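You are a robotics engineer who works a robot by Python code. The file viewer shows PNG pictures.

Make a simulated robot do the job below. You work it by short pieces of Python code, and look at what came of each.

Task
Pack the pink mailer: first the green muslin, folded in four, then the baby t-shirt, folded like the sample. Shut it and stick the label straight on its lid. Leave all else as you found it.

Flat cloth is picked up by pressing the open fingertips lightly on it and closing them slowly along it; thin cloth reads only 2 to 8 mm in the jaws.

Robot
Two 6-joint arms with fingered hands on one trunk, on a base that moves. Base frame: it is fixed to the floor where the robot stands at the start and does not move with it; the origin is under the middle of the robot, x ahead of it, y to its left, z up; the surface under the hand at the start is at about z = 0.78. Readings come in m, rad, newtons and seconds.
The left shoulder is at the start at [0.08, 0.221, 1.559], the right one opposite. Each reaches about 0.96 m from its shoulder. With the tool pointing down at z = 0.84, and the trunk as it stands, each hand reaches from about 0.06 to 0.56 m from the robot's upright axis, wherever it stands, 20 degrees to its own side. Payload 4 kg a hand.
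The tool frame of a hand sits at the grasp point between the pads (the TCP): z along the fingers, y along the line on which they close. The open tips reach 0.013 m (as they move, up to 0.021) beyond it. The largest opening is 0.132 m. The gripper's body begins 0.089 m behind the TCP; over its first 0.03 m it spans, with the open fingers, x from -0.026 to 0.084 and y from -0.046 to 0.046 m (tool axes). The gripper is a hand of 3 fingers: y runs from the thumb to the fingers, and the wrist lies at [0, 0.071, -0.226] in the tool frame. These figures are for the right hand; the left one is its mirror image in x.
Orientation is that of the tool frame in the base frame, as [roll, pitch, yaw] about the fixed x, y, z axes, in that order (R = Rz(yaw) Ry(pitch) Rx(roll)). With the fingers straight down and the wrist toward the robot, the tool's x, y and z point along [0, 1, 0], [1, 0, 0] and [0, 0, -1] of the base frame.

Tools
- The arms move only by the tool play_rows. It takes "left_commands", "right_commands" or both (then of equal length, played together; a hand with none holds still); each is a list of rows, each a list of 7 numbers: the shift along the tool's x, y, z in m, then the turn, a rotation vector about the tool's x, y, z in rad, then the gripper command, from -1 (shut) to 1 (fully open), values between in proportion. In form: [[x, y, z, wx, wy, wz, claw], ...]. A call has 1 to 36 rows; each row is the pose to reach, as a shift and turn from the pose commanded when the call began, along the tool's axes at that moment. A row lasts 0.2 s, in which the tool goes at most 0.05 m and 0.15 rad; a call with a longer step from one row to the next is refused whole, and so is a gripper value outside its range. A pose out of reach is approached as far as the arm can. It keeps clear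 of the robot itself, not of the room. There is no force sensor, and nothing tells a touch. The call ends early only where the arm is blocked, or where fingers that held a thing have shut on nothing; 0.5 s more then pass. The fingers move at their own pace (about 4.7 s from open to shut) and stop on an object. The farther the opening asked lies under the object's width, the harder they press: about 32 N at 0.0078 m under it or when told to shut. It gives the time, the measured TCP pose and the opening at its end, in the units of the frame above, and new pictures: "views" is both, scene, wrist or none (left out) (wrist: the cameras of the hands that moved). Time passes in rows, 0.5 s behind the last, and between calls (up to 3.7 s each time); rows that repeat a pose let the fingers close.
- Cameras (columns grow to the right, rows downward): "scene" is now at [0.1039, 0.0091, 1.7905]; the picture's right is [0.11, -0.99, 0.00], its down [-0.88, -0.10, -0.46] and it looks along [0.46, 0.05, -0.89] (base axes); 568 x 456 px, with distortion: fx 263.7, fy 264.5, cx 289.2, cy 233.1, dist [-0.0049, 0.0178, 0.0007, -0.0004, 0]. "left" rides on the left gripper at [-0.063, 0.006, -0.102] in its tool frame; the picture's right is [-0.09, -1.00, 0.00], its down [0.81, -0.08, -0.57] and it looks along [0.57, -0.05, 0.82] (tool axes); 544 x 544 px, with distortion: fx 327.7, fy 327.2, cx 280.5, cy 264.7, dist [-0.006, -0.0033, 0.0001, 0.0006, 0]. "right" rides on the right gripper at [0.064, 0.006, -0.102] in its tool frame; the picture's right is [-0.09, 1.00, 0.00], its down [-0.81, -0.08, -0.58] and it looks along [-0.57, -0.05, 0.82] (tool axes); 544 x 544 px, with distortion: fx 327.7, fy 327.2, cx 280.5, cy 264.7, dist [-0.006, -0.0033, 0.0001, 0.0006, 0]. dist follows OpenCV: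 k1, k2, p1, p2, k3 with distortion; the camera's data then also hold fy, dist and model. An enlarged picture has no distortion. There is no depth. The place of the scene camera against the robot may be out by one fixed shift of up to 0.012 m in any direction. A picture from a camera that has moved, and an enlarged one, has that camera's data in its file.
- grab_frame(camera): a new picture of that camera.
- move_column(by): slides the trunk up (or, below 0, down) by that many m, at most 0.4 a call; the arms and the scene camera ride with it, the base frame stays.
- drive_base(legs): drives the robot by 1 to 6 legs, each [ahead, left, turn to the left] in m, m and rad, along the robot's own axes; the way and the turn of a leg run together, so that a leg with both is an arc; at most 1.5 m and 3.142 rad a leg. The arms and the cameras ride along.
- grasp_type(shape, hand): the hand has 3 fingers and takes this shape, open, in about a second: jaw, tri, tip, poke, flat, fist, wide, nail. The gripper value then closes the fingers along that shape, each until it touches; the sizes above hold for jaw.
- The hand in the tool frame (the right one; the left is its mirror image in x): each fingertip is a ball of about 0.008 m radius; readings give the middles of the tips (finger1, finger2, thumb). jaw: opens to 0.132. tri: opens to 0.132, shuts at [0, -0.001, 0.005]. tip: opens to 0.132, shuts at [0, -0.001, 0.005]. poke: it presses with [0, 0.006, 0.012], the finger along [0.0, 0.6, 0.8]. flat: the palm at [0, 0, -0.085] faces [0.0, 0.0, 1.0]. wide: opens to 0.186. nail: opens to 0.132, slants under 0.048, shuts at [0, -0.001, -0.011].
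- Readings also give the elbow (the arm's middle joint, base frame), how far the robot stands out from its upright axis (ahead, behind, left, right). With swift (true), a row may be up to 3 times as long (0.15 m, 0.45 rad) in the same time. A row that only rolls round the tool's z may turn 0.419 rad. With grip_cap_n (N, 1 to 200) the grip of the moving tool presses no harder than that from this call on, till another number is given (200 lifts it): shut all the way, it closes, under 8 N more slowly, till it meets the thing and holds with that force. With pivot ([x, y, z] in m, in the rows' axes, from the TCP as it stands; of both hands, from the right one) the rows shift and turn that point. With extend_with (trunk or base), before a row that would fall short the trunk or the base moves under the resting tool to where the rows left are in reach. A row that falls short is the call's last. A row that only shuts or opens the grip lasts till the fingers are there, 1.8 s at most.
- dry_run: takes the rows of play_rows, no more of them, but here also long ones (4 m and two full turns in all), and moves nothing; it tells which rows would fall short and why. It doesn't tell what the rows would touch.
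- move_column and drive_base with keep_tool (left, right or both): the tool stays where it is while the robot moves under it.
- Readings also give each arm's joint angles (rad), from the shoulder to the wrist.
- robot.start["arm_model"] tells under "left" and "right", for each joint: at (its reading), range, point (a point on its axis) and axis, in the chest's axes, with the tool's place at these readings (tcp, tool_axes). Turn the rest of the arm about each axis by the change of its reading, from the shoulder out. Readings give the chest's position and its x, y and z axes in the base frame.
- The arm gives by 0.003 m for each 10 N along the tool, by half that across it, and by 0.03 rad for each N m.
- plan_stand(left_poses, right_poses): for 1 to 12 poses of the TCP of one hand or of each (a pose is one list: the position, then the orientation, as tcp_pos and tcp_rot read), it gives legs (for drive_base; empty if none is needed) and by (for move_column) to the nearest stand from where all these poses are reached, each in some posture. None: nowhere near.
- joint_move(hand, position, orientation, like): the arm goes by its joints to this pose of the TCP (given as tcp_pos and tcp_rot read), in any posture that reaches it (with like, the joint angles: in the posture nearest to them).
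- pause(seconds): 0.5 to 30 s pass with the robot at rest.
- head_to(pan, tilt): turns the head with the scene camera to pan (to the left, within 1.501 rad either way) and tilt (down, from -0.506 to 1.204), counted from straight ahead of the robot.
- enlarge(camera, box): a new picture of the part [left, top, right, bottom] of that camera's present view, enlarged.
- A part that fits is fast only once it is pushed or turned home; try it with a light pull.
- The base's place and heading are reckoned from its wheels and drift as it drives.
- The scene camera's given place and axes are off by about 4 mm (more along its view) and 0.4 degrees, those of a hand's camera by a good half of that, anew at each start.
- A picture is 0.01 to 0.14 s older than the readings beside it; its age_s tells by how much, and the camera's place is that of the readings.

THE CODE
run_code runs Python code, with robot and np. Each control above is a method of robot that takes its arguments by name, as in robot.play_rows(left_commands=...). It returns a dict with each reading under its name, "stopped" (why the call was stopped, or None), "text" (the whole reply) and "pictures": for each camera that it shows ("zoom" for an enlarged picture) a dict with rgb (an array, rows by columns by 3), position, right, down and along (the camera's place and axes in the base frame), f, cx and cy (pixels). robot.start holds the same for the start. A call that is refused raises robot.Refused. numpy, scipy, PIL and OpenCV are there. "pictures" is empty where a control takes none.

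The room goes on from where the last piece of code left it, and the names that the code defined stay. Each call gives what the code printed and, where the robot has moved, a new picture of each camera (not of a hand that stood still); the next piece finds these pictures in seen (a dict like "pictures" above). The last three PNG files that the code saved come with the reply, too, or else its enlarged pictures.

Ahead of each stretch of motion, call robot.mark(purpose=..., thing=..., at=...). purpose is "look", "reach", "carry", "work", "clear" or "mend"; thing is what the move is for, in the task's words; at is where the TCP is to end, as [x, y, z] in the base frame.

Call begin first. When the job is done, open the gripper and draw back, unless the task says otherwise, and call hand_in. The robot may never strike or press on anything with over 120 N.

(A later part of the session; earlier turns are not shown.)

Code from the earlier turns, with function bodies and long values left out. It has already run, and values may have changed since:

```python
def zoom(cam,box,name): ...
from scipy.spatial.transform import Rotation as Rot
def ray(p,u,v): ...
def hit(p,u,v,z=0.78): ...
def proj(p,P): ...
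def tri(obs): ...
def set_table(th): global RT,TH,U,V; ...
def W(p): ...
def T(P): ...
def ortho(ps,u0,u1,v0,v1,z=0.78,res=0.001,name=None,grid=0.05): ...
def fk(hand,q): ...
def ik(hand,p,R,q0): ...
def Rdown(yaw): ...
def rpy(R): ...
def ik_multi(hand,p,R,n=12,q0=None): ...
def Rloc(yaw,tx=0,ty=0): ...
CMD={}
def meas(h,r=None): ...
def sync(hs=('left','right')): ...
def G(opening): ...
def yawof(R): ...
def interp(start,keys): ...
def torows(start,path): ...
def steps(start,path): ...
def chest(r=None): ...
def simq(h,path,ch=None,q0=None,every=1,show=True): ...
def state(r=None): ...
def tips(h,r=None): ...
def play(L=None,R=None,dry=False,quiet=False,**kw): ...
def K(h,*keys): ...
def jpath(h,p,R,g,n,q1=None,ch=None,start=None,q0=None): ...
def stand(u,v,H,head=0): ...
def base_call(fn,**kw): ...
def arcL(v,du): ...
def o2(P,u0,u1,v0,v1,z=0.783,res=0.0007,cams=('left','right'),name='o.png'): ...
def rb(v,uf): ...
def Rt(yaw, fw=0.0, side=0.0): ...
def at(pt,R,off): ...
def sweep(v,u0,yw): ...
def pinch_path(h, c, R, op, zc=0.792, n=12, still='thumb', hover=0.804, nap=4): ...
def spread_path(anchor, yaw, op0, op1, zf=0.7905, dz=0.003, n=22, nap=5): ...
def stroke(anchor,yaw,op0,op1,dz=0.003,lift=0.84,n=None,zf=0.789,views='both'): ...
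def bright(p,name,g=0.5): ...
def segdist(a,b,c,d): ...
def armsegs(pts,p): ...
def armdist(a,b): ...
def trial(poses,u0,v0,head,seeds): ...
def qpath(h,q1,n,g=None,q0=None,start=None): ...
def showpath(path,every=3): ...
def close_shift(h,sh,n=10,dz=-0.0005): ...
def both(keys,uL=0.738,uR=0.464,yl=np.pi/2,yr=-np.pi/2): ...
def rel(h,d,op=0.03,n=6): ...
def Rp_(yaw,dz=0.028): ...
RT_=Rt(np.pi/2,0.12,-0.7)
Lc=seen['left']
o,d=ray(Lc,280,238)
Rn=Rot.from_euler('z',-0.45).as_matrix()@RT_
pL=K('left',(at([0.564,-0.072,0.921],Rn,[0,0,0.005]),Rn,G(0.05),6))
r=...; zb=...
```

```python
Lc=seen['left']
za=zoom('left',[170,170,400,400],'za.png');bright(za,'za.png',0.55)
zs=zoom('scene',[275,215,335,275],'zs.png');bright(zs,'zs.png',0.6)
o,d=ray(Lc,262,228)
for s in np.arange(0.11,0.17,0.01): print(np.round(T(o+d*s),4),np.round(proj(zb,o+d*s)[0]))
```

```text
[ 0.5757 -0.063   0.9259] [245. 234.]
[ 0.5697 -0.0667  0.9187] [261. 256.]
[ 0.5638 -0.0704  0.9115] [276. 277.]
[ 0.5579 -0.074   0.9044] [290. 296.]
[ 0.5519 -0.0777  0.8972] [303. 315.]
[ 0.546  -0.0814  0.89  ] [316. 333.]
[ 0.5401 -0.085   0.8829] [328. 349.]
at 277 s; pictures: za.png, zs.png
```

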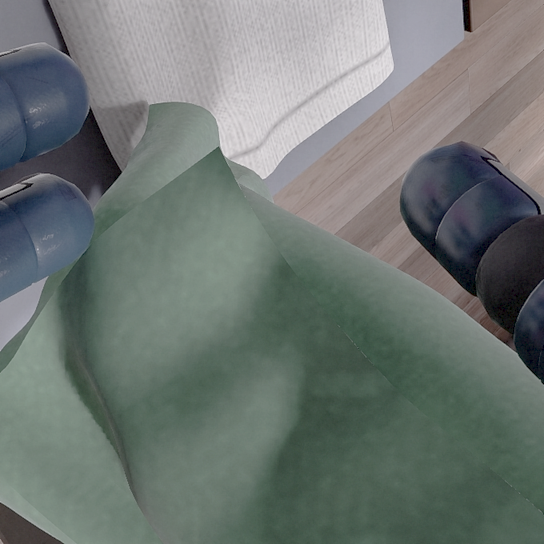

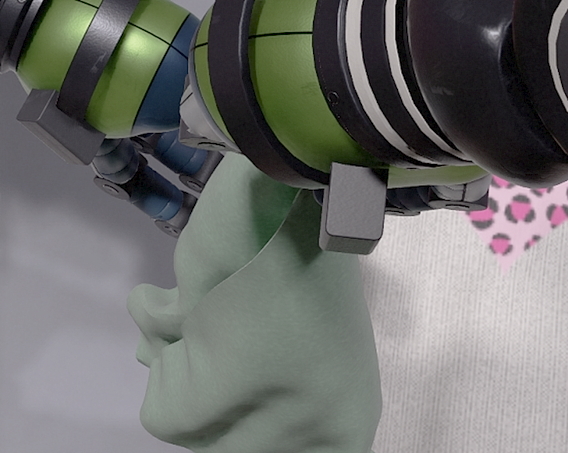

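```python
Rn2=Rn@Rot.from_rotvec([0,-0.15,0]).as_matrix()
print(T(Rn[:,2]),T(Rn2[:,2]),T(Rn[:,0]))
if T(Rn2[:,2])[0]>T(Rn[:,2])[0]: Rn2=Rn@Rot.from_rotvec([0,0.15,0]).as_matrix()
pL=K('left',(at([0.560,-0.071,0.914],Rn2,[0,0,0.005]),Rn2,G(0.022),7))
simq('left',pL,every=7)
r=play(pL,dry=True)
if 'fall short' not in r['text']:
    r=play(pL,views='both');print(tips('left'))
    zb=zoom('right',[170,20,370,220],'zb.png');bright(zb,'zb.png',0.7)
    za=zoom('left',[170,150,400,380],'za.png');bright(za,'za.png',0.55)
```

```text
[-0.1704 -0.628  -0.7593] [-0.0299 -0.6751 -0.7371] [-0.9275  0.3624 -0.0916]
l 6 [-0.09  0.22  1.33  1.38 -1.91  1.51] err 0.0000 elb [0.32 0.15 1.09] wr [0.65 0.11 1.04]
left 7 steps [0.001 0.021]
every row is in reach
left fingertips at the last pose, as now bent (base frame): [[0.443, -0.379, 0.893], [0.432, -0.358, 0.893], [0.393, -0.393, 0.937]]
t 279.2 stopped None base [0.0618, -0.109, -0.643] chestz 1.4482
left T [ 0.5603 -0.0675  0.9184] err [-0.0013  0.0007  0.0006] rerr 0.005 yaw 1.12 z [-0.3  -0.57 -0.77] open 0.0195 q [-0.1   0.2   1.36  1.38 -1.91  1.51]
right T [ 0.499  -0.0798  1.1147] err [-0.001   0.0002 -0.0003] rerr 0.003 yaw -1.60 z [ 0.29  0.   -0.96] open 0.0 q [-0.51  0.01  2.51  0.5  -1.87  2.28]
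[[ 0.5751 -0.0652  0.9051]
 [ 0.5535 -0.0543  0.9062]
 [ 0.5541 -0.0791  0.9259]]
at 280 s; pictures: scene, left, zb.png, za.png
```

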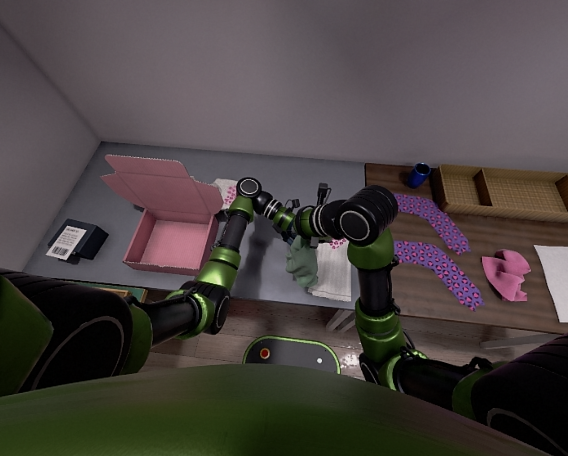

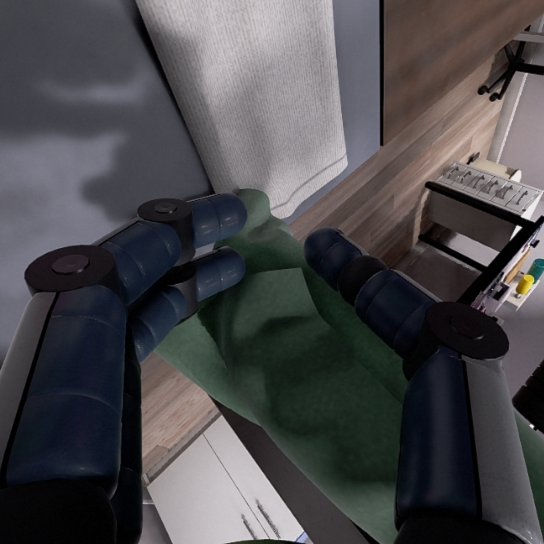

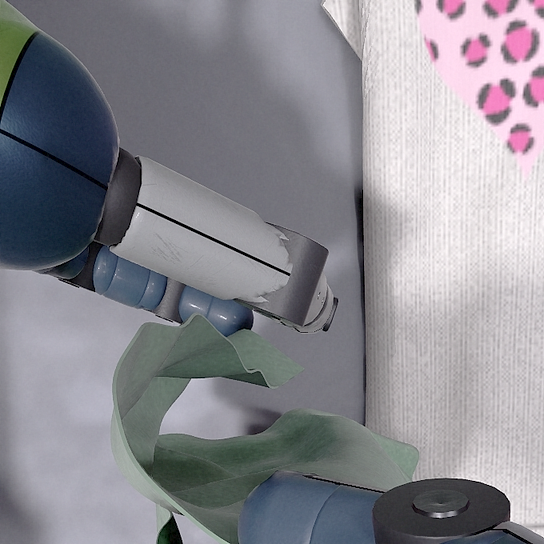

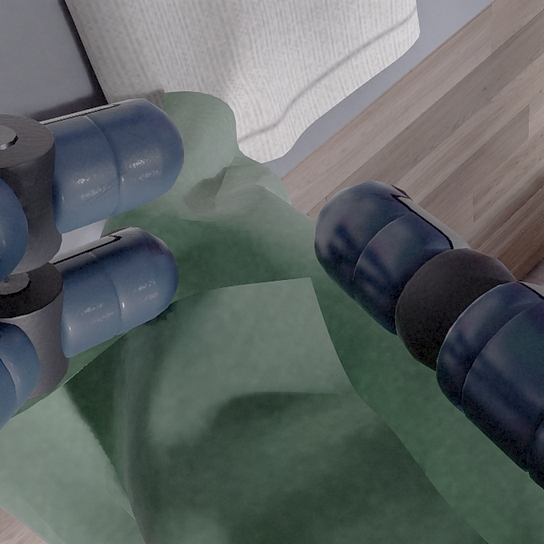

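```python
Rn3=Rot.from_euler('z',-0.3).as_matrix()@Rt(np.pi/2,0.0,-0.35)
pL=K('left',(W([0.60,-0.07,0.925]),Rn,G(0.035),4),(W([0.635,-0.085,0.93]),Rn3,G(0.06),6))
simq('left',pL,every=5)
r=play(pL,dry=True)
if 'fall short' not in r['text']:
    r=play(pL,views='both');print(tips('left'))
    Rr=robot.grab_frame(camera='right')['pictures']['right']
    zb=zoom('right',[170,20,370,220],'zb.png');bright(zb,'zb.png',0.7)
```

```text
l 4 [-0.09  0.24  1.35  1.34 -1.8   1.46] err 0.0000 elb [0.32 0.15 1.09] wr [0.66 0.11 1.06]
l 9 [-0.2   0.3   1.42  1.06 -1.71  1.67] err 0.0000 elb [0.34 0.13 1.1 ] wr [0.68 0.05 1.12]
left 10 steps [0.01  0.063]
every row is in reach
left fingertips at the last pose, as now bent (base frame): [[0.489, -0.435, 0.919], [0.474, -0.416, 0.919], [0.453, -0.447, 0.934]]
t 282.1 stopped None base [0.0618, -0.109, -0.643] chestz 1.4482
left T [ 0.6343 -0.085   0.9303] err [-0.0007  0.      0.0003] rerr 0.003 yaw 1.27 z [-0.1  -0.33 -0.94] open 0.0586 q [-0.2   0.29  1.44  1.06 -1.71  1.68]
right T [ 0.4992 -0.0802  1.1147] err [-0.0008 -0.0002 -0.0003] rerr 0.003 yaw -1.60 z [ 0.29  0.   -0.96] open 0.0 q [-0.51  0.01  2.51  0.5  -1.87  2.28]
[[ 0.6559 -0.0568  0.9128]
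 [ 0.6321 -0.0497  0.9131]
 [ 0.6234 -0.12    0.939 ]]
at 282 s; pictures: scene, left, zb.png
```

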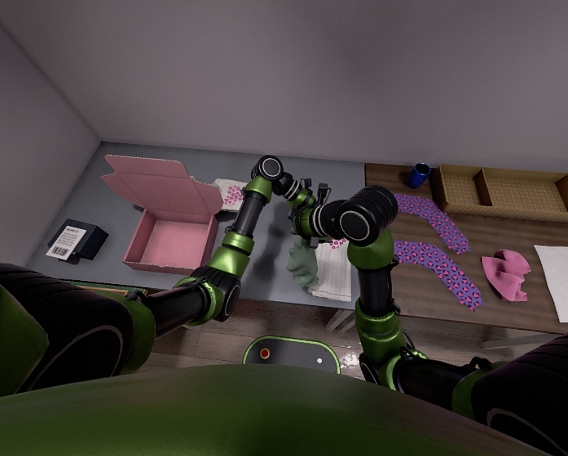

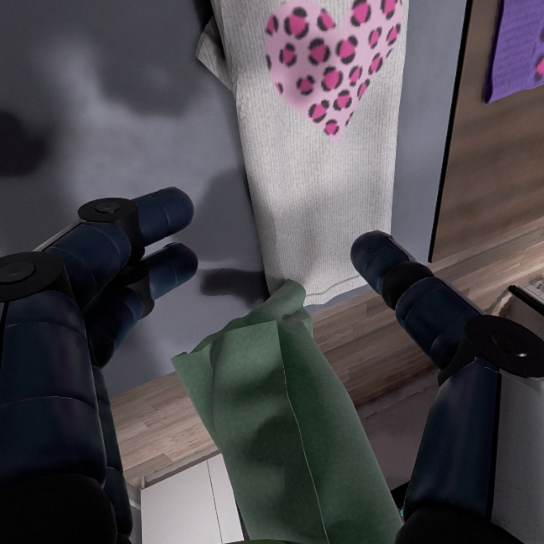

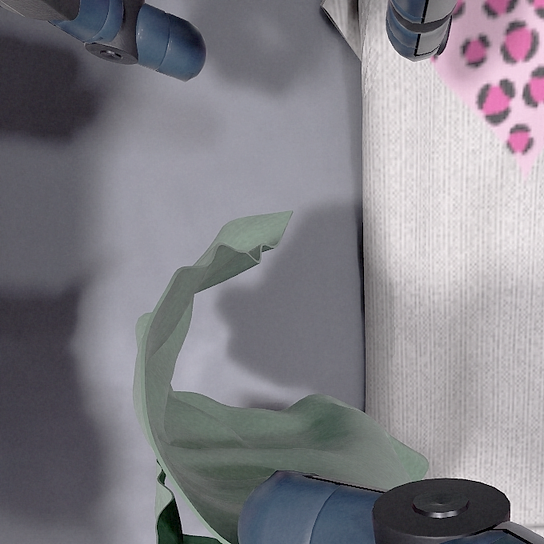

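```python
Lc=seen['left']
for n,a,b in [('tip',(277,321),(293,211)),('low',(222,335),(228,222)),('up',(285,372),(260,256)),('up2',(298,425),(222,247))]:
    P,e=tri([(Lc,*a),(zb,*b)]);print(n,T(P),np.round(e,4))
za=zoom('left',[170,270,370,470],'za.png');bright(za,'za.png',0.6)
```

```text
tip [ 0.5816 -0.0776  0.918 ] [0.001 0.001]
low [ 0.5821 -0.0531  0.9129] [0.0039 0.0039]
up [ 0.5676 -0.0693  0.9372] [0.0015 0.0015]
up2 [ 0.5679 -0.0631  0.9628] [0.0038 0.0038]
at 283 s; pictures: za.png
```

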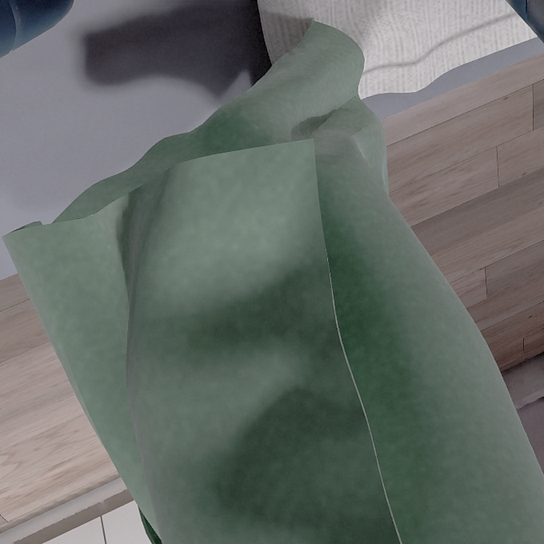

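```python
pR=K('right',(W([0.51,-0.10,1.10]),Rt(-1.0,0.5),None,6))
Rn4=Rot.from_euler('z',-0.5).as_matrix()@Rt(np.pi/2,0.1,-0.3)
pL=K('left',(W([0.655,-0.085,0.92]),Rn4,G(0.055),6))
simq('right',pR,every=3);simq('left',pL+interp(pL[-1],[(W([0.585,-0.04,0.915]),None,None,3)]),every=3)
r=play(pL,pR,dry=True)
```

```text
r 2 [-0.49  0.01  2.49  0.55 -1.96  1.98] err 0.0000 elb [ 0.22 -0.26  1.07] wr [ 0.43 -0.15  1.32]
r 4 [-0.48 -0.02  2.49  0.55 -2.01  1.76] err 0.0037 elb [ 0.21 -0.26  1.07] wr [ 0.43 -0.16  1.32]
r 5 [-0.48 -0.05  2.49  0.53 -2.01  1.64] err 0.0085 elb [ 0.2  -0.27  1.07] wr [ 0.43 -0.16  1.31]
l 2 [-0.21  0.34  1.37  1.04 -1.74  1.57] err 0.0000 elb [0.35 0.13 1.11] wr [0.69 0.05 1.12]
l 5 [-0.21  0.37  1.32  1.01 -1.78  1.46] err 0.0000 elb [0.36 0.12 1.11] wr [0.7  0.04 1.11]
l 8 [-0.15  0.15  1.6   1.03 -1.87  1.49] err 0.0000 elb [0.29 0.15 1.08] wr [0.63 0.09 1.11]
left 6 steps [0.004 0.033]
right 6 steps [0.004 0.105]
right hand would fall short: row 6 (row 6: joint 5 at its end (1 is at the shoulder); short by 0.005 m and 0.105 rad; the last pose is in reach with the trunk moved by 0.05 m; with extend_with the robot looks for a place from which the rows are in reach)
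left fingertips at the last pose, as now bent (base frame): [[0.522, -0.442, 0.906], [0.51, -0.422, 0.904], [0.451, -0.464, 0.928]]
right fingertips at the last pose, as now bent (base frame): [[0.369, -0.377, 1.103], [0.348, -0.377, 1.093], [0.358, -0.373, 1.098]]
at 283 s; pictures: scene
```

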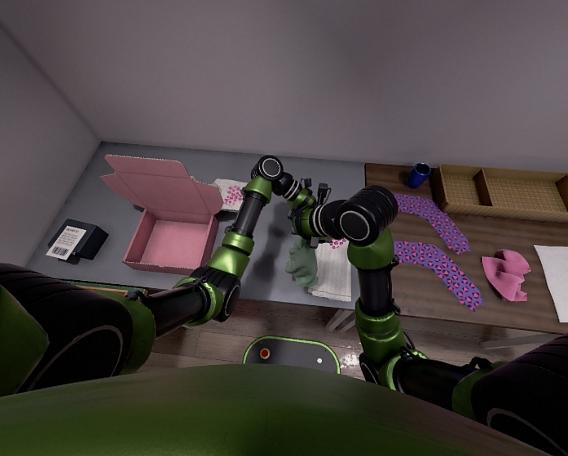

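```python
pR=K('right',(W([0.51,-0.10,1.105]),Rt(-1.0,0.5,0.12),None,6))
r=play(pL,pR,dry=True)
if 'fall short' not in r['text']:
    r=play(pL,pR,views='both')
    Lc=r['pictures']['left']
    zb=zoom('right',[170,20,370,220],'zb.png');bright(zb,'zb.png',0.7)
    za=zoom('left',[150,230,390,470],'za.png');bright(za,'za.png',0.6)
```

```text
left 6 steps [0.004 0.033]
right 6 steps [0.004 0.1  ]
every row is in reach
left fingertips at the last pose, as now bent (base frame): [[0.522, -0.442, 0.906], [0.51, -0.422, 0.904], [0.451, -0.464, 0.928]]
right fingertips at the last pose, as now bent (base frame): [[0.369, -0.377, 1.108], [0.348, -0.377, 1.097], [0.358, -0.373, 1.104]]
t 284.7 stopped None base [0.0618, -0.109, -0.643] chestz 1.4482
left T [ 0.6541 -0.0846  0.9204] err [-0.0009  0.0004  0.0004] rerr 0.003 yaw 1.07 z [-0.05 -0.31 -0.95] open 0.0546 q [-0.21  0.36  1.34  1.02 -1.78  1.47]
right T [ 0.5091 -0.1006  1.105 ] err [-0.0009 -0.0006  0.    ] rerr 0.004 yaw -1.07 z [ 0.48  0.11 -0.87] open 0.0 q [-0.38 -0.06  2.52  0.69 -2.    1.66]
at 285 s; pictures: scene, right, left, zb.png, za.png
```

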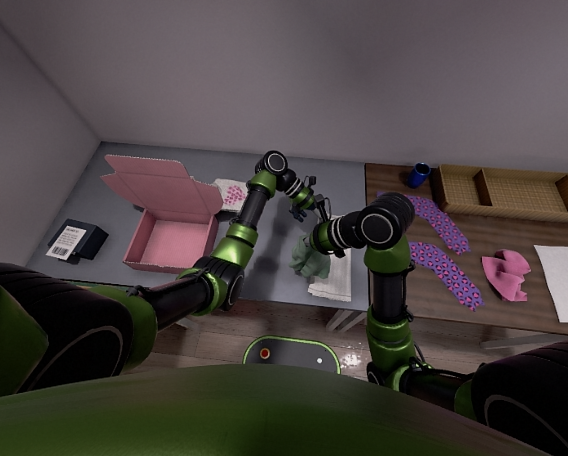

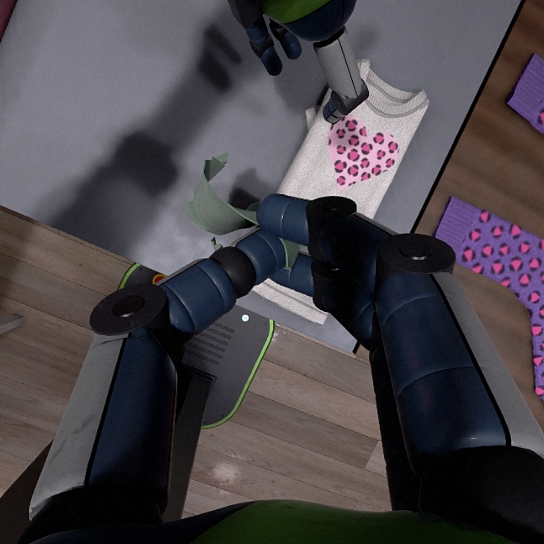

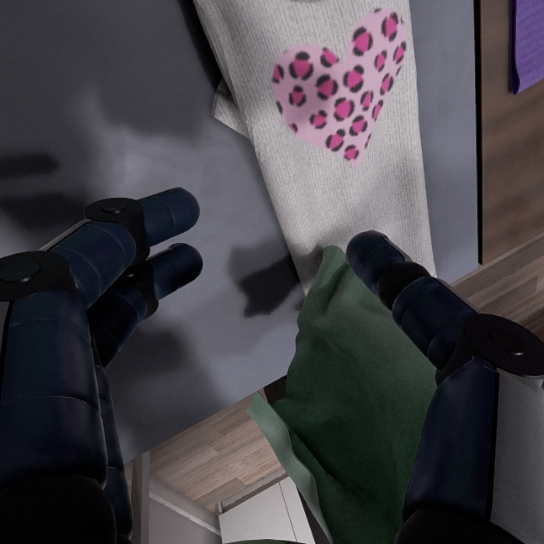

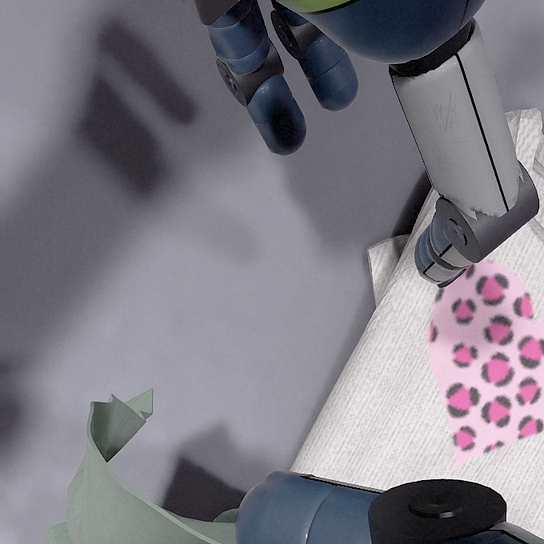

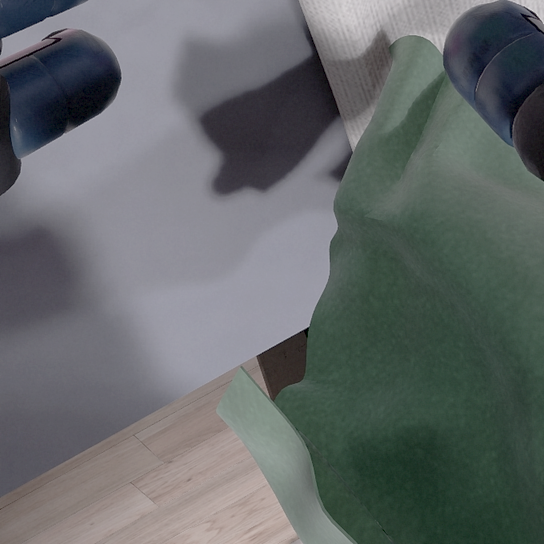

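```python
zb=zoom('right',[185,135,255,205],'zb.png');bright(zb,'zb.png',0.8)
Rr=seen['right']
P,e=tri([(za,241,366),(Rr,226.5,152)]);print(T(P),e)
for uv in [(216,410),(310,455),(325,510)]:
    o,d=ray(za,*uv)
    print(uv,[(np.round(T(o+d*s),3).tolist(),np.round(proj(zb,o+d*s)[0]).tolist()) for s in (0.17,0.18,0.19,0.20,0.21)])
```

```text
[ 0.569  -0.0401  0.9055] [np.float64(0.001968728158707855), np.float64(0.0019687281587079048)]
(216, 410) [([0.584, -0.034, 0.924], [303.0, -66.0]), ([0.576, -0.032, 0.919], [260.0, 4.0]), ([0.569, -0.029, 0.913], [218.0, 70.0]), ([0.561, -0.027, 0.907], [177.0, 135.0]), ([0.553, -0.024, 0.901], [138.0, 196.0])]
(310, 455) [([0.573, -0.048, 0.936], [369.0, 53.0]), ([0.564, -0.046, 0.931], [326.0, 130.0]), ([0.556, -0.044, 0.926], [285.0, 204.0]), ([0.547, -0.043, 0.921], [245.0, 275.0]), ([0.539, -0.041, 0.916], [207.0, 344.0])]
(325, 510) [([0.568, -0.046, 0.945], [334.0, 65.0]), ([0.56, -0.044, 0.941], [288.0, 144.0]), ([0.551, -0.042, 0.936], [244.0, 221.0]), ([0.542, -0.04, 0.932], [201.0, 296.0]), ([0.533, -0.039, 0.927], [160.0, 368.0])]
at 288 s; pictures: zb.png
```

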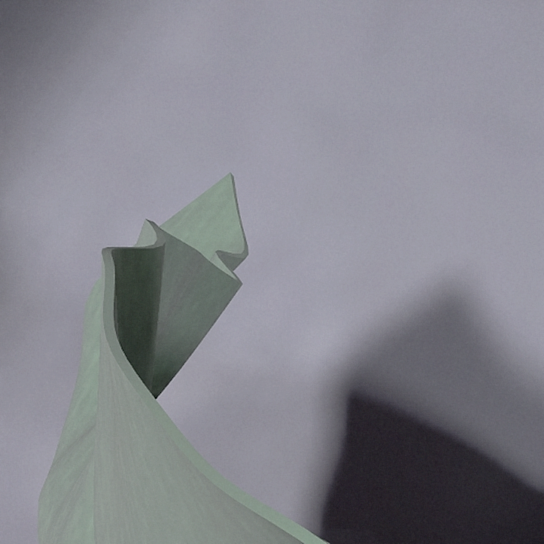

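```python
Rn5=Rot.from_euler('z',-0.5).as_matrix()@Rt(np.pi/2,0.05,-0.3)
pL=K('left',(at([0.60,-0.058,0.914],Rn5,[0,0,0.005]),Rn5,None,4),(at([0.556,-0.032,0.913],Rn5,[0,0,0.005]),Rn5,None,5))
r=play(pL,dry=True)
if 'fall short' not in r['text']:
    r=play(pL,views='both');print(tips('left'))
    zb=zoom('right',[150,90,310,250],'zb.png');bright(zb,'zb.png',0.7)
    za=zoom('left',[160,150,400,390],'za.png');bright(za,'za.png',0.6)
```

```text
left 9 steps [0.015 0.013]
every row is in reach
left fingertips at the last pose, as now bent (base frame): [[0.471, -0.342, 0.903], [0.46, -0.32, 0.902], [0.403, -0.362, 0.925]]
t 290.4 stopped None base [0.0618, -0.109, -0.643] chestz 1.4482
left T [ 0.5555 -0.0297  0.918 ] err [-0.001   0.0009  0.0002] rerr 0.003 yaw 1.07 z [-0.1  -0.28 -0.95] open 0.0549 q [-0.14  0.09  1.69  1.03 -1.92  1.54]
right T [ 0.509  -0.1004  1.105 ] err [-0.001  -0.0004  0.    ] rerr 0.005 yaw -1.07 z [ 0.48  0.11 -0.87] open 0.0 q [-0.38 -0.06  2.52  0.69 -2.    1.66]
[[ 0.5825 -0.0069  0.9031]
 [ 0.5608  0.0044  0.902 ]
 [ 0.5386 -0.0626  0.9249]]
at 291 s; pictures: scene, left, zb.png, za.png
```

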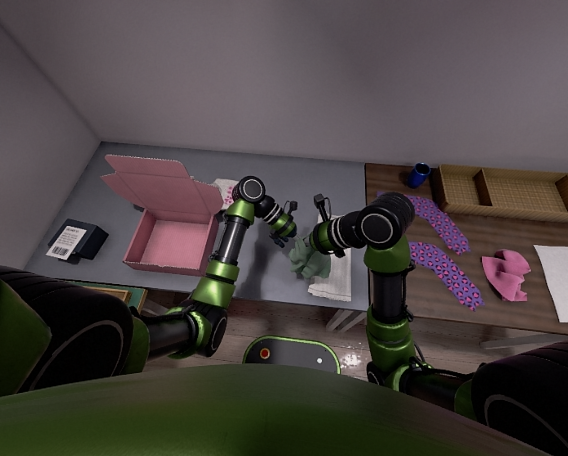

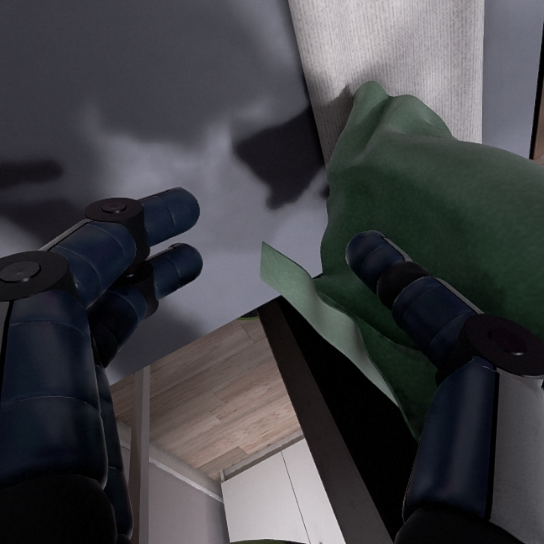

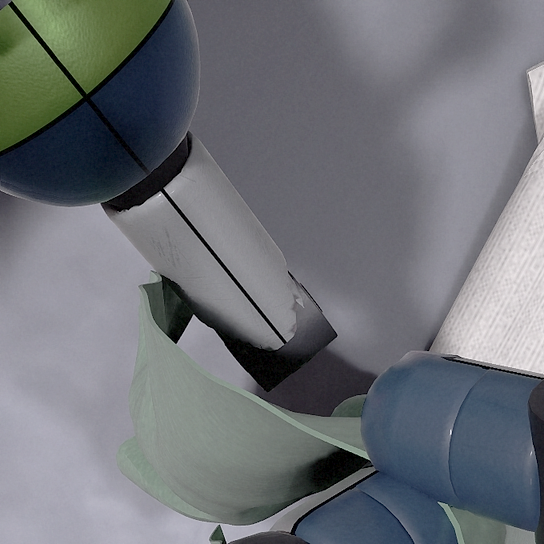

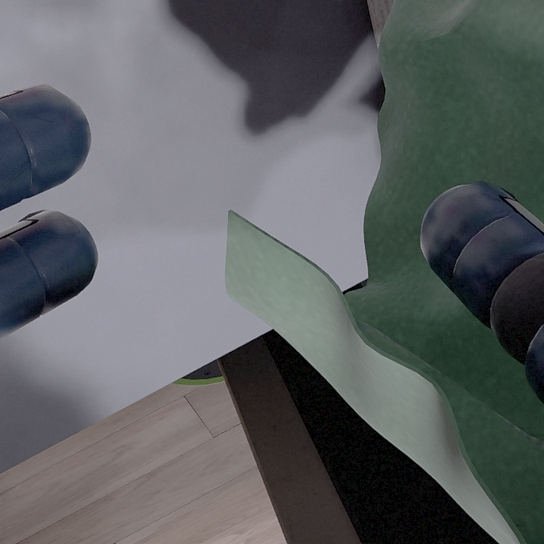

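```python
import inspect
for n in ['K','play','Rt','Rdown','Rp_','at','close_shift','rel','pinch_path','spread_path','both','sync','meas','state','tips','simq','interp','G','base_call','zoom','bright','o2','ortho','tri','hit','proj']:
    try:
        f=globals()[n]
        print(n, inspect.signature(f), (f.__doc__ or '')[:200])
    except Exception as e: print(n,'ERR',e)
a=robot.grab_frame(camera='scene'); b=robot.grab_frame(camera='left'); c=robot.grab_frame(camera='right')
from PIL import Image
Image.fromarray(a['pictures']['scene']['rgb']).resize((1136,912),Image.LANCZOS).save('s.png')
Image.fromarray(b['pictures']['left']['rgb']).save('l.png')
Image.fromarray(c['pictures']['right']['rgb']).save('r.png')
print(a['text'][:1500])
```

```text
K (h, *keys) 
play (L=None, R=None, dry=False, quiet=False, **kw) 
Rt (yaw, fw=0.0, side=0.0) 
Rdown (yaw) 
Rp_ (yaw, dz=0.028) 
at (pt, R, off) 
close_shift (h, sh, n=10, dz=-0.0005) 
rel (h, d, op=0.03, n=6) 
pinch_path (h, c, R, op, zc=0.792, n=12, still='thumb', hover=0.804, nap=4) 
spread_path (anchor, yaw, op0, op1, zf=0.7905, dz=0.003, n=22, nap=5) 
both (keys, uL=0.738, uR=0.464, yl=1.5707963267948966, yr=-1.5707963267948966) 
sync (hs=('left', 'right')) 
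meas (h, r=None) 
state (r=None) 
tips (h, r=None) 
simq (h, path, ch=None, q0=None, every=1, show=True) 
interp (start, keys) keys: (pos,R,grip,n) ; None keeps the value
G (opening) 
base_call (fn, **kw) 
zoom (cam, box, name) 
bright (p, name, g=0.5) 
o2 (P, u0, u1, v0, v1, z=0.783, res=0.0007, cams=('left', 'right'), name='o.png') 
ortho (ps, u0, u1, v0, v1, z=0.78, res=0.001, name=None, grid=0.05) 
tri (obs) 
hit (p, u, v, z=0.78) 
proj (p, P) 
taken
at 291 s; pictures: s.png, l.png, r.png
```

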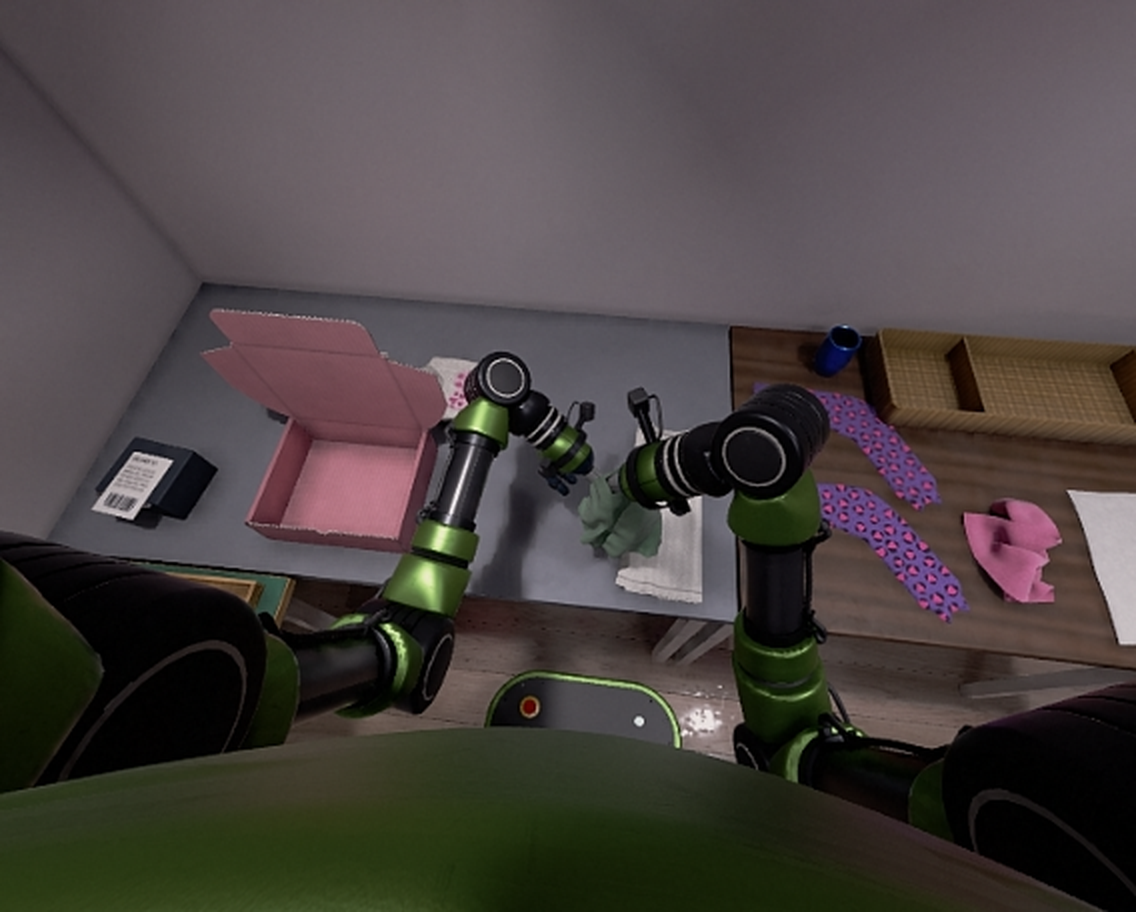

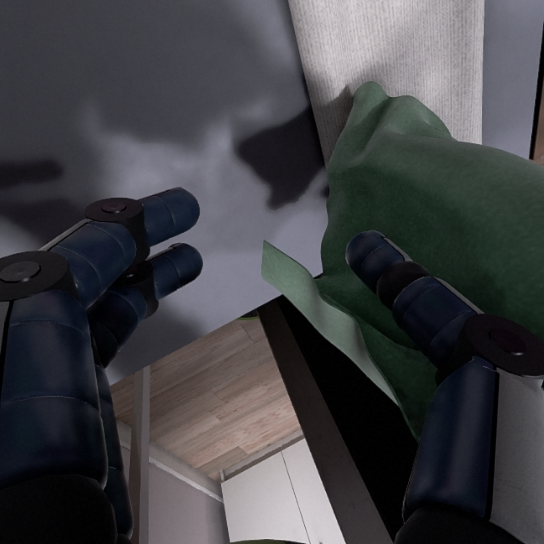

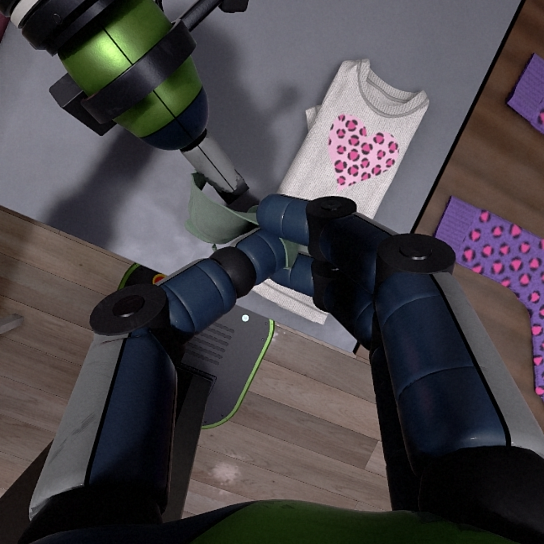

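```python
import dis
print(CMD)
print(Rn5)
state()
print(tips('left'))
print(meas('left'))
print(G(0.055),G(0.0),G(0.132))
p=K('left',(None,None,G(0.03),2))
print(p)
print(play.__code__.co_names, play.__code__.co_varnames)
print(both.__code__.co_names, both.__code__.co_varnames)
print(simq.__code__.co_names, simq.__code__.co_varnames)
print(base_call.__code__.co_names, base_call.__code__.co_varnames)
pl=b['pictures']['left']
print(hit(pl,262,242,0.9055), proj(pl,np.array([0.569,-0.040,0.9055])))
```

```text
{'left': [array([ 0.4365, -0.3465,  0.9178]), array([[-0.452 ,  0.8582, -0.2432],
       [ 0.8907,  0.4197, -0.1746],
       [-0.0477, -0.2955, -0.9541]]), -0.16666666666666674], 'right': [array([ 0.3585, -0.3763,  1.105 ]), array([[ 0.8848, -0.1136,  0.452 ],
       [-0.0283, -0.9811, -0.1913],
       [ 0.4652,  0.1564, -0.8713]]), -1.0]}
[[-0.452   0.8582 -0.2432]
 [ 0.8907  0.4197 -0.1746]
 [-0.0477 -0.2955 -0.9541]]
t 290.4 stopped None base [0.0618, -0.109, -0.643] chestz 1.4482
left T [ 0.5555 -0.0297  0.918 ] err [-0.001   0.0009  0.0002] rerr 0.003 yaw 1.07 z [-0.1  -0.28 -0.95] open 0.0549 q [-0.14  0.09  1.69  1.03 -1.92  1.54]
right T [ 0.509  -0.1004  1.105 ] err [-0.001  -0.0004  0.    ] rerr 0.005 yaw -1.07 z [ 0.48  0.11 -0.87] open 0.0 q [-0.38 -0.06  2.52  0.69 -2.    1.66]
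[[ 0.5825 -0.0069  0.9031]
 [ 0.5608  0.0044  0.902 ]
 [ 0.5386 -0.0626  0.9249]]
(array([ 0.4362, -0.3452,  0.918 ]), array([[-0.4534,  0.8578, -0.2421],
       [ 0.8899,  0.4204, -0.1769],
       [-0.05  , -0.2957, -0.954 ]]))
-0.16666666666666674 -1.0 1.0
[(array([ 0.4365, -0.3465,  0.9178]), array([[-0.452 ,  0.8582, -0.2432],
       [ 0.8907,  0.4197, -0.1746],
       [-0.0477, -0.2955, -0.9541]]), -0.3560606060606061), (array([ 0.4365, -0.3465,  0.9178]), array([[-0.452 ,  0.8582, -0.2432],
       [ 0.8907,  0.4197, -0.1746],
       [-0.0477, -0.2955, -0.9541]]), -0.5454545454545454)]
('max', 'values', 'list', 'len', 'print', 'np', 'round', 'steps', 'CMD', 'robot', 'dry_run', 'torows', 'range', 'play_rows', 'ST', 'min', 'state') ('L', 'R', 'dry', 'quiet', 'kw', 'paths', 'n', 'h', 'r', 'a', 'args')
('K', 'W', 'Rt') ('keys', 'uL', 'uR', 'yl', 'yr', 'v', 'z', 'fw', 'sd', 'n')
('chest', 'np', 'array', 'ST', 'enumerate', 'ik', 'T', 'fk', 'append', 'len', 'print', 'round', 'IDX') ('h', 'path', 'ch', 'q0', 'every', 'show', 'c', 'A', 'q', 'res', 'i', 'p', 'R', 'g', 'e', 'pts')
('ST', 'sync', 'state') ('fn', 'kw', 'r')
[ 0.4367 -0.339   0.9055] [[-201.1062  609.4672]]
at 291 s; pictures: none, as the robot has not moved
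```

```python
zs=zoom('scene',[255,205,335,285],'zs.png')
zr=zoom('right',[160,140,280,260],'zr.png')
zl=zoom('left',[190,170,410,390],'zl.png')
print(type(zs))
```

```text
<class 'dict'>
at 291 s; pictures: zs.png, zr.png, zl.png
```

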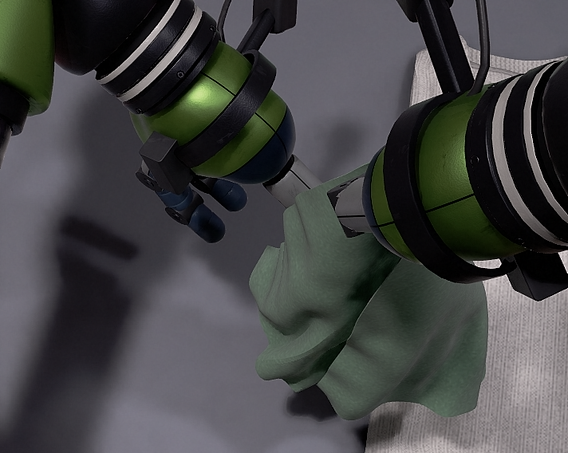

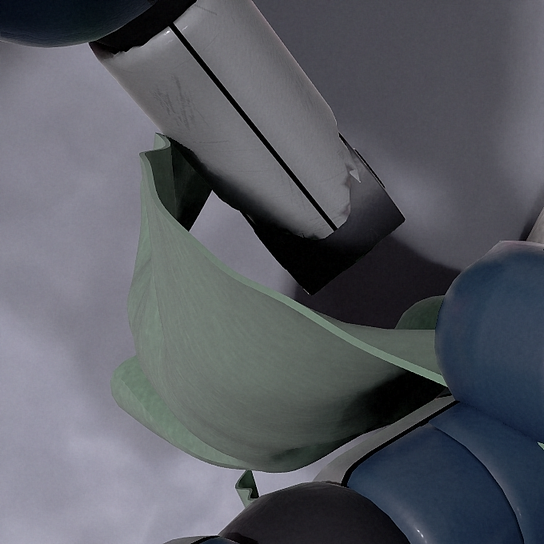

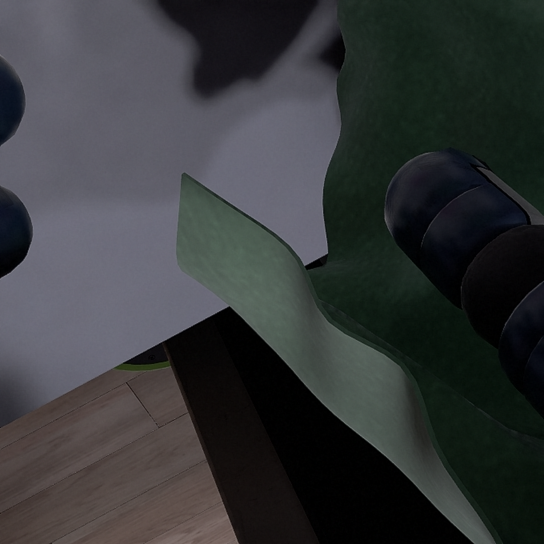

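```python
tp=tips('left')
for t in tp: print(proj(zs,W(t)), proj(zl,W(t)))
pL,RL=meas('left')
for s_,l_ in [((266,246),(183,173)),((251,274),(178,265)),((281,247),(183,173)),((251,274),(183,173)),((266,246),(178,265))]:
    P,e=tri([(zs,*s_),(zl,*l_)])
    print(s_,l_,T(P),np.round(e,4),np.round(RL.T@(P-pL),4))
```

```text
[[235.1876 215.0466]] [[-21.5831  70.0715]]
[[211.9177 248.7776]] [[ -8.3552 213.832 ]]
[[328.8818 278.4262]] [[465.002  185.2987]]
(266, 246) (183, 173) [ 0.5591 -0.026   0.9155] [0.0006 0.0006] [-0.0013  0.0055  0.0009]
(251, 274) (178, 265) [ 0.5426 -0.0186  0.9131] [0.001 0.001] [0.0168 0.0049 0.0028]
(281, 247) (183, 173) [ 0.5592 -0.0302  0.9155] [0.0048 0.0048] [-0.0034  0.002   0.0021]
(251, 274) (183, 173) [ 0.5485 -0.0223  0.8991] [0.0032 0.0032] [0.0105 0.0087 0.0165]
(266, 246) (178, 265) [ 0.5539 -0.0228  0.9277] [0.0041 0.0041] [ 0.0041  0.0022 -0.0111]
at 291 s; pictures: none, as the robot has not moved
```

```python
for s_,l_ in [((267,265),(183,173)),((252,293),(178,265)),((282,266),(183,173)),((252,293),(183,173)),((267,265),(178,265))]:
    P,e=tri([(zs,*s_),(zl,*l_)])
    print(s_,l_,T(P),np.round(e,4),np.round(RL.T@(P-pL),4))
```

```text
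(267, 265) (183, 173) [ 0.5523 -0.0266  0.9048] [0.0012 0.0012] [0.0049 0.0051 0.0121]
(252, 293) (178, 265) [ 0.5352 -0.0189  0.9036] [0.002 0.002] [0.0237 0.0041 0.0126]
(282, 266) (183, 173) [ 0.5524 -0.0308  0.9048] [0.0054 0.0054] [0.0029 0.0016 0.0133]
(252, 293) (183, 173) [ 0.5416 -0.0229  0.8881] [0.0026 0.0026] [0.017  0.0083 0.0279]
(267, 265) (178, 265) [ 0.5467 -0.0231  0.9184] [0.0051 0.0051] [ 0.0108  0.0014 -0.0015]
at 291 s; pictures: none, as the robot has not moved
```

```python
p0,R0,g0=CMD['left']
d=R0@np.array([0.018,0.002,0.001])
robot.mark(purpose='reach',thing='green muslin',at=list(p0+d))
L=K('left',(p0+0.4*d,None,G(0.035),3),(p0+d,None,G(0.018),4),(None,None,-1,5),(None,None,-1,1))
r=play(L,None,views='both')
print(tips('left'))
zl=zoom('left',[170,140,410,380],'zl.png'); zs=zoom('scene',[255,205,335,285],'zs.png')
```

```text
t 294.1 stopped None base [0.0618, -0.109, -0.643] chestz 1.4482
left T [ 0.541  -0.0201  0.9158] err [-0.0004  0.0007  0.0004] rerr 0.003 yaw 1.07 z [-0.1  -0.28 -0.95] open 0.0047 q [-0.13  0.05  1.74  1.03 -1.93  1.54]
right T [ 0.509  -0.1003  1.105 ] err [-0.001  -0.0003  0.    ] rerr 0.005 yaw -1.07 z [ 0.48  0.11 -0.87] open 0.0 q [-0.38 -0.06  2.52  0.69 -2.    1.66]
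[[ 0.5526 -0.0233  0.9146]
 [ 0.5329 -0.01    0.9113]
 [ 0.5412 -0.0188  0.9176]]
at 294 s; pictures: scene, left, zl.png, zs.png
```

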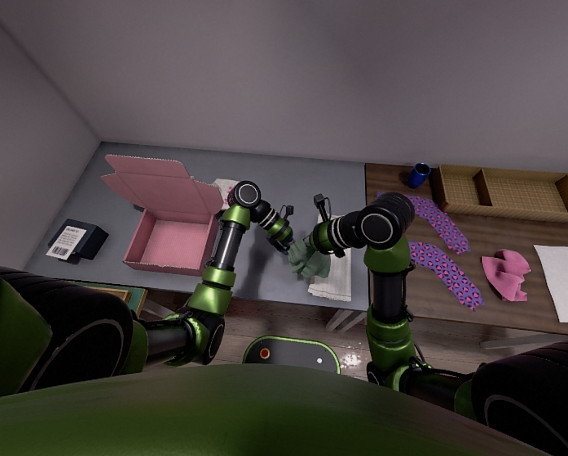

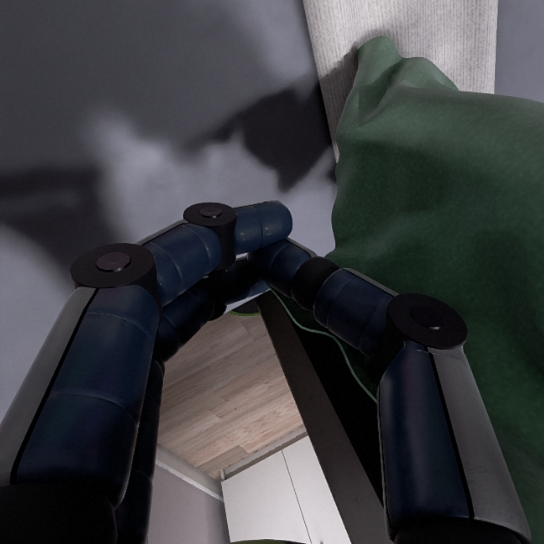

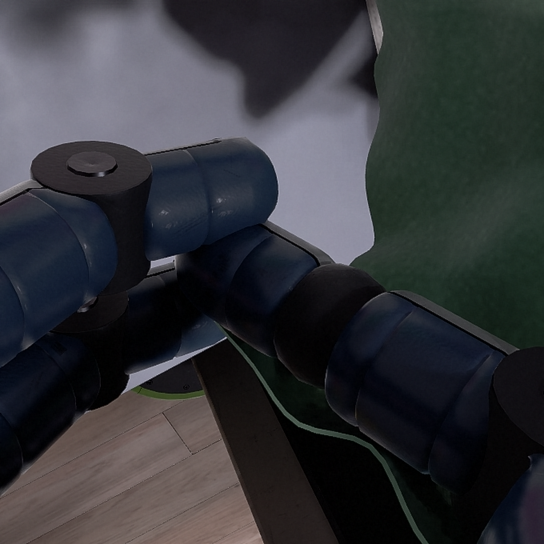

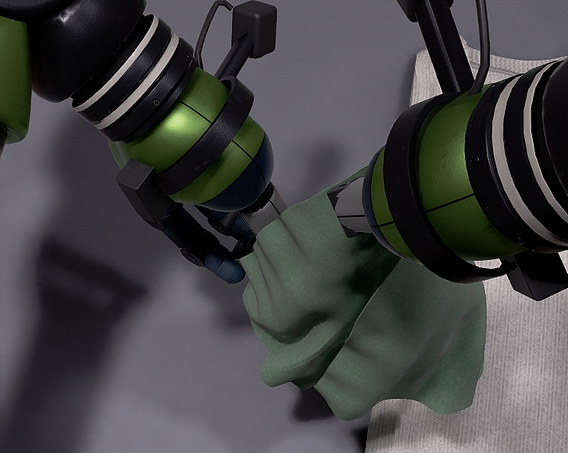

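```python
sync()
pL0=T(CMD['left'][0]); pR0=T(CMD['right'][0]); print(pL0,pR0,np.linalg.norm(pL0-pR0))
def slerpv(a,b,t):
    a=a/np.linalg.norm(a); b=b/np.linalg.norm(b); w=np.arccos(a@b)
    return (np.sin((1-t)*w)*a+np.sin(t*w)*b)/np.sin(w)
uR,uL=0.460,0.665
pR1=np.array([uR,-0.03,1.055]); pL1=np.array([uL,-0.03,1.055])
N=14
RLf=Rt(np.pi/2,0.0,0.0); RRf=Rt(-np.pi/2,0.15,0.0)
oL=K('left',(W(pL1),RLf,None,N)); oR=K('right',(W(pR1),RRf,None,N))
L=[];Rr=[]
for i in range(N):
    t=(i+1)/N; s=t*t*(3-2*t)*0.5+t*0.5
    pr=pR0+(pR1-pR0)*np.array([s,s**1.5,s**2])
    dv=slerpv(pL0-pR0,pL1-pR1,s)*0.205
    L.append((W(pr+dv),oL[i][1],-1.0)); Rr.append((W(pr),oR[i][1],-1.0))
simq('left',L,every=3); simq('right',Rr,every=3)
r=play(L,Rr,dry=True); print(r['text'][:800])
```

```text
[ 0.541  -0.0201  0.9158] [ 0.509  -0.1003  1.105 ] 0.20796009232542675
l 2 [-0.14  0.13  1.7   0.98 -1.88  1.63] err 0.0000 elb [0.28 0.15 1.08] wr [0.62 0.09 1.13]
l 5 [-0.15  0.24  1.65  0.92 -1.85  1.75] err 0.0000 elb [0.32 0.14 1.09] wr [0.65 0.08 1.17]
l 8 [-0.17  0.34  1.66  0.85 -1.84  1.9 ] err 0.0000 elb [0.36 0.13 1.11] wr [0.68 0.07 1.22]
l 11 [-0.21  0.39  1.73  0.77 -1.86  2.07] err 0.0000 elb [0.37 0.12 1.12] wr [0.67 0.05 1.26]
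l 13 [-0.23  0.4   1.78  0.71 -1.88  2.16] err 0.0000 elb [0.37 0.12 1.12] wr [0.67 0.04 1.28]
r 2 [-0.42 -0.03  2.5   0.67 -1.99  1.82] err 0.0000 elb [ 0.21 -0.27  1.07] wr [ 0.43 -0.18  1.32]
r 5 [-0.48 -0.03  2.49  0.62 -1.94  1.98] err 0.0000 elb [ 0.21 -0.27  1.07] wr [ 0.43 -0.16  1.31]
r 8 [-0.56 -0.04  2.45  0.56 -1.87  2.13] err 0.0000 elb [ 0.21 -0.27  1.07] wr [ 0.43 -0.13  1.3 ]
r 11 [-0.63 -0.04  2.4   0.5  -1.78  2.28] err 0.0000 elb [ 0.2  -0.27  1.07] wr [ 0.42 -0.11  1.29]
r 13 [-0.66 -0.04  2.36  0.47 -1.74  2.37] err 0.0000 elb [ 0.2  -0.26  1.07] wr [ 0.43 -0.1   1.28]
left 14 steps [0.019 0.041]
right 14 steps [0.01  0.046]
every row is in reach
left fingertips at the last pose, as now bent (base frame): [[0.536, -0.414, 1.054], [0.518, -0.397, 1.053], [0.525, -0.408, 1.057]]
right fingertips at the last pose, as now bent (base frame): [[0.368, -0.297, 1.054], [0.348, -0.284, 1.05], [0.36, -0.287, 1.054]]
every row is in reach
left fingertips at the last pose, as now bent (base frame): [[0.536, -0.414, 1.054], [0.518, -0.397, 1.053], [0.525, -0.408, 1.057]]
right fingertips at the last pose, as now bent (base frame): [[0.368, -0.297, 1.054], [0.348, -0.284, 1.05], [0.36, -0.287, 1.054]]
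at 294 s; pictures: scene
```

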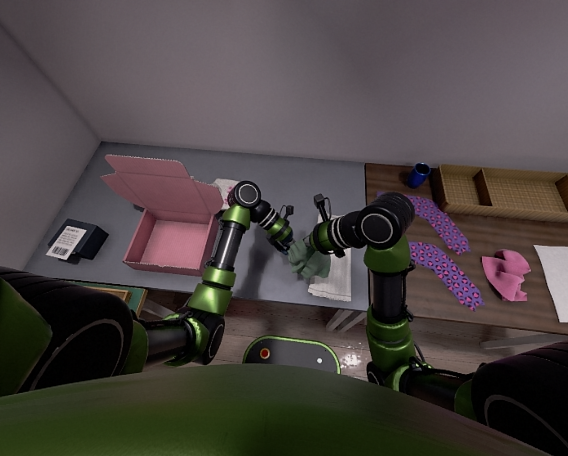

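```python
robot.mark(purpose='work',thing='green muslin (spread by two corners)',at=list(W(pL1)))
r=play(L,Rr,views='both')
zs=zoom('scene',[235,185,355,305],'zs.png')
print(tips('left'),tips('right'))
```

```text
t 297.5 stopped None base [0.0618, -0.109, -0.643] chestz 1.4481
left T [ 0.6648 -0.0307  1.0551] err [-0.0002 -0.0007  0.0001] rerr 0.004 yaw 1.57 z [-0. -0. -1.] open 0.0047 q [-0.23  0.39  1.79  0.71 -1.88  2.17]
right T [ 0.4598 -0.0302  1.0548] err [-0.0002 -0.0002 -0.0002] rerr 0.009 yaw -1.57 z [ 0.16 -0.   -0.99] open 0.0 q [-0.67 -0.05  2.38  0.47 -1.74  2.37]
[[ 0.6765 -0.0277  1.0542]
 [ 0.6524 -0.0261  1.0529]
 [ 0.6646 -0.03    1.0572]] [[ 0.472  -0.0314  1.0531]
 [ 0.4482 -0.0299  1.0502]
 [ 0.4598 -0.027   1.0542]]
at 298 s; pictures: scene, right, left, zs.png
```

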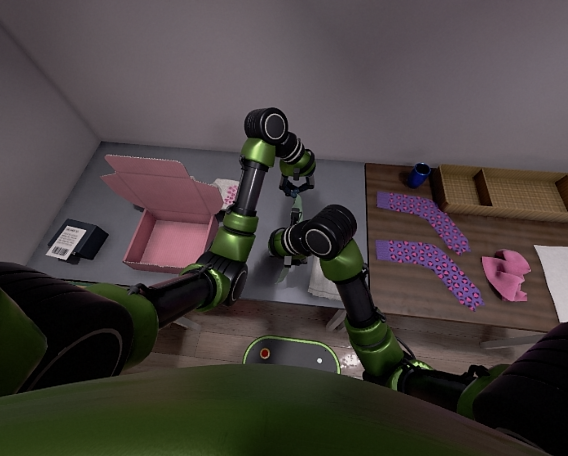

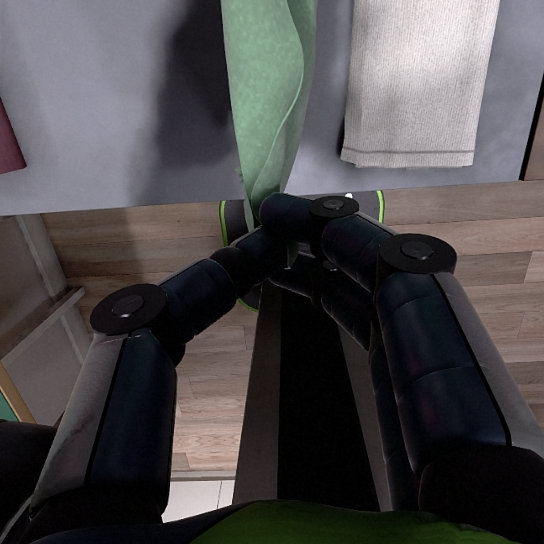

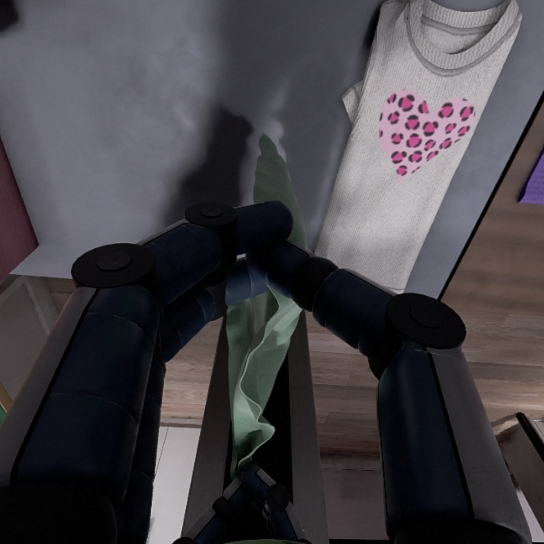

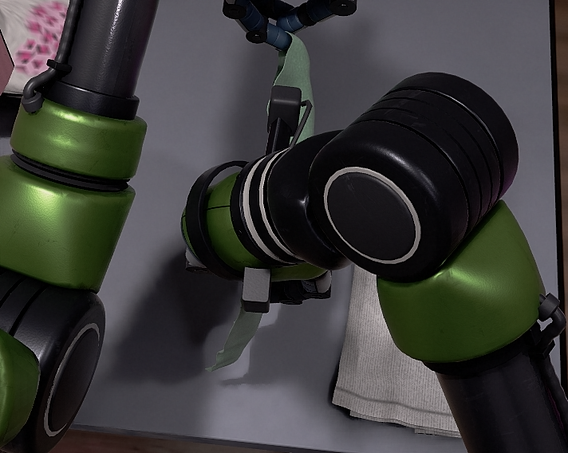

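```python
pl=seen['left']; pr=seen['right']
for z in (0.80,0.81,0.82,0.83):
    print(z,'far',T(hit(pl,264,135,z)),'near',T(hit(zs,207,370,z)))
zl=zoom('left',[180,250,400,470+30],'zl.png')
zr=zoom('right',[150,0,430,280],'zr.png')
bright(pl,'lb.png')
```

```text
0.8 far [ 0.6403 -0.0162  0.8   ] near [0.4773 0.0245 0.8   ]
0.81 far [ 0.6427 -0.0164  0.81  ] near [0.4744 0.0237 0.81  ]
0.82 far [ 0.6451 -0.0166  0.82  ] near [0.4714 0.0229 0.82  ]
0.83 far [ 0.6476 -0.0168  0.83  ] near [0.4685 0.0221 0.83  ]
at 299 s; pictures: zl.png, zr.png, lb.png
```

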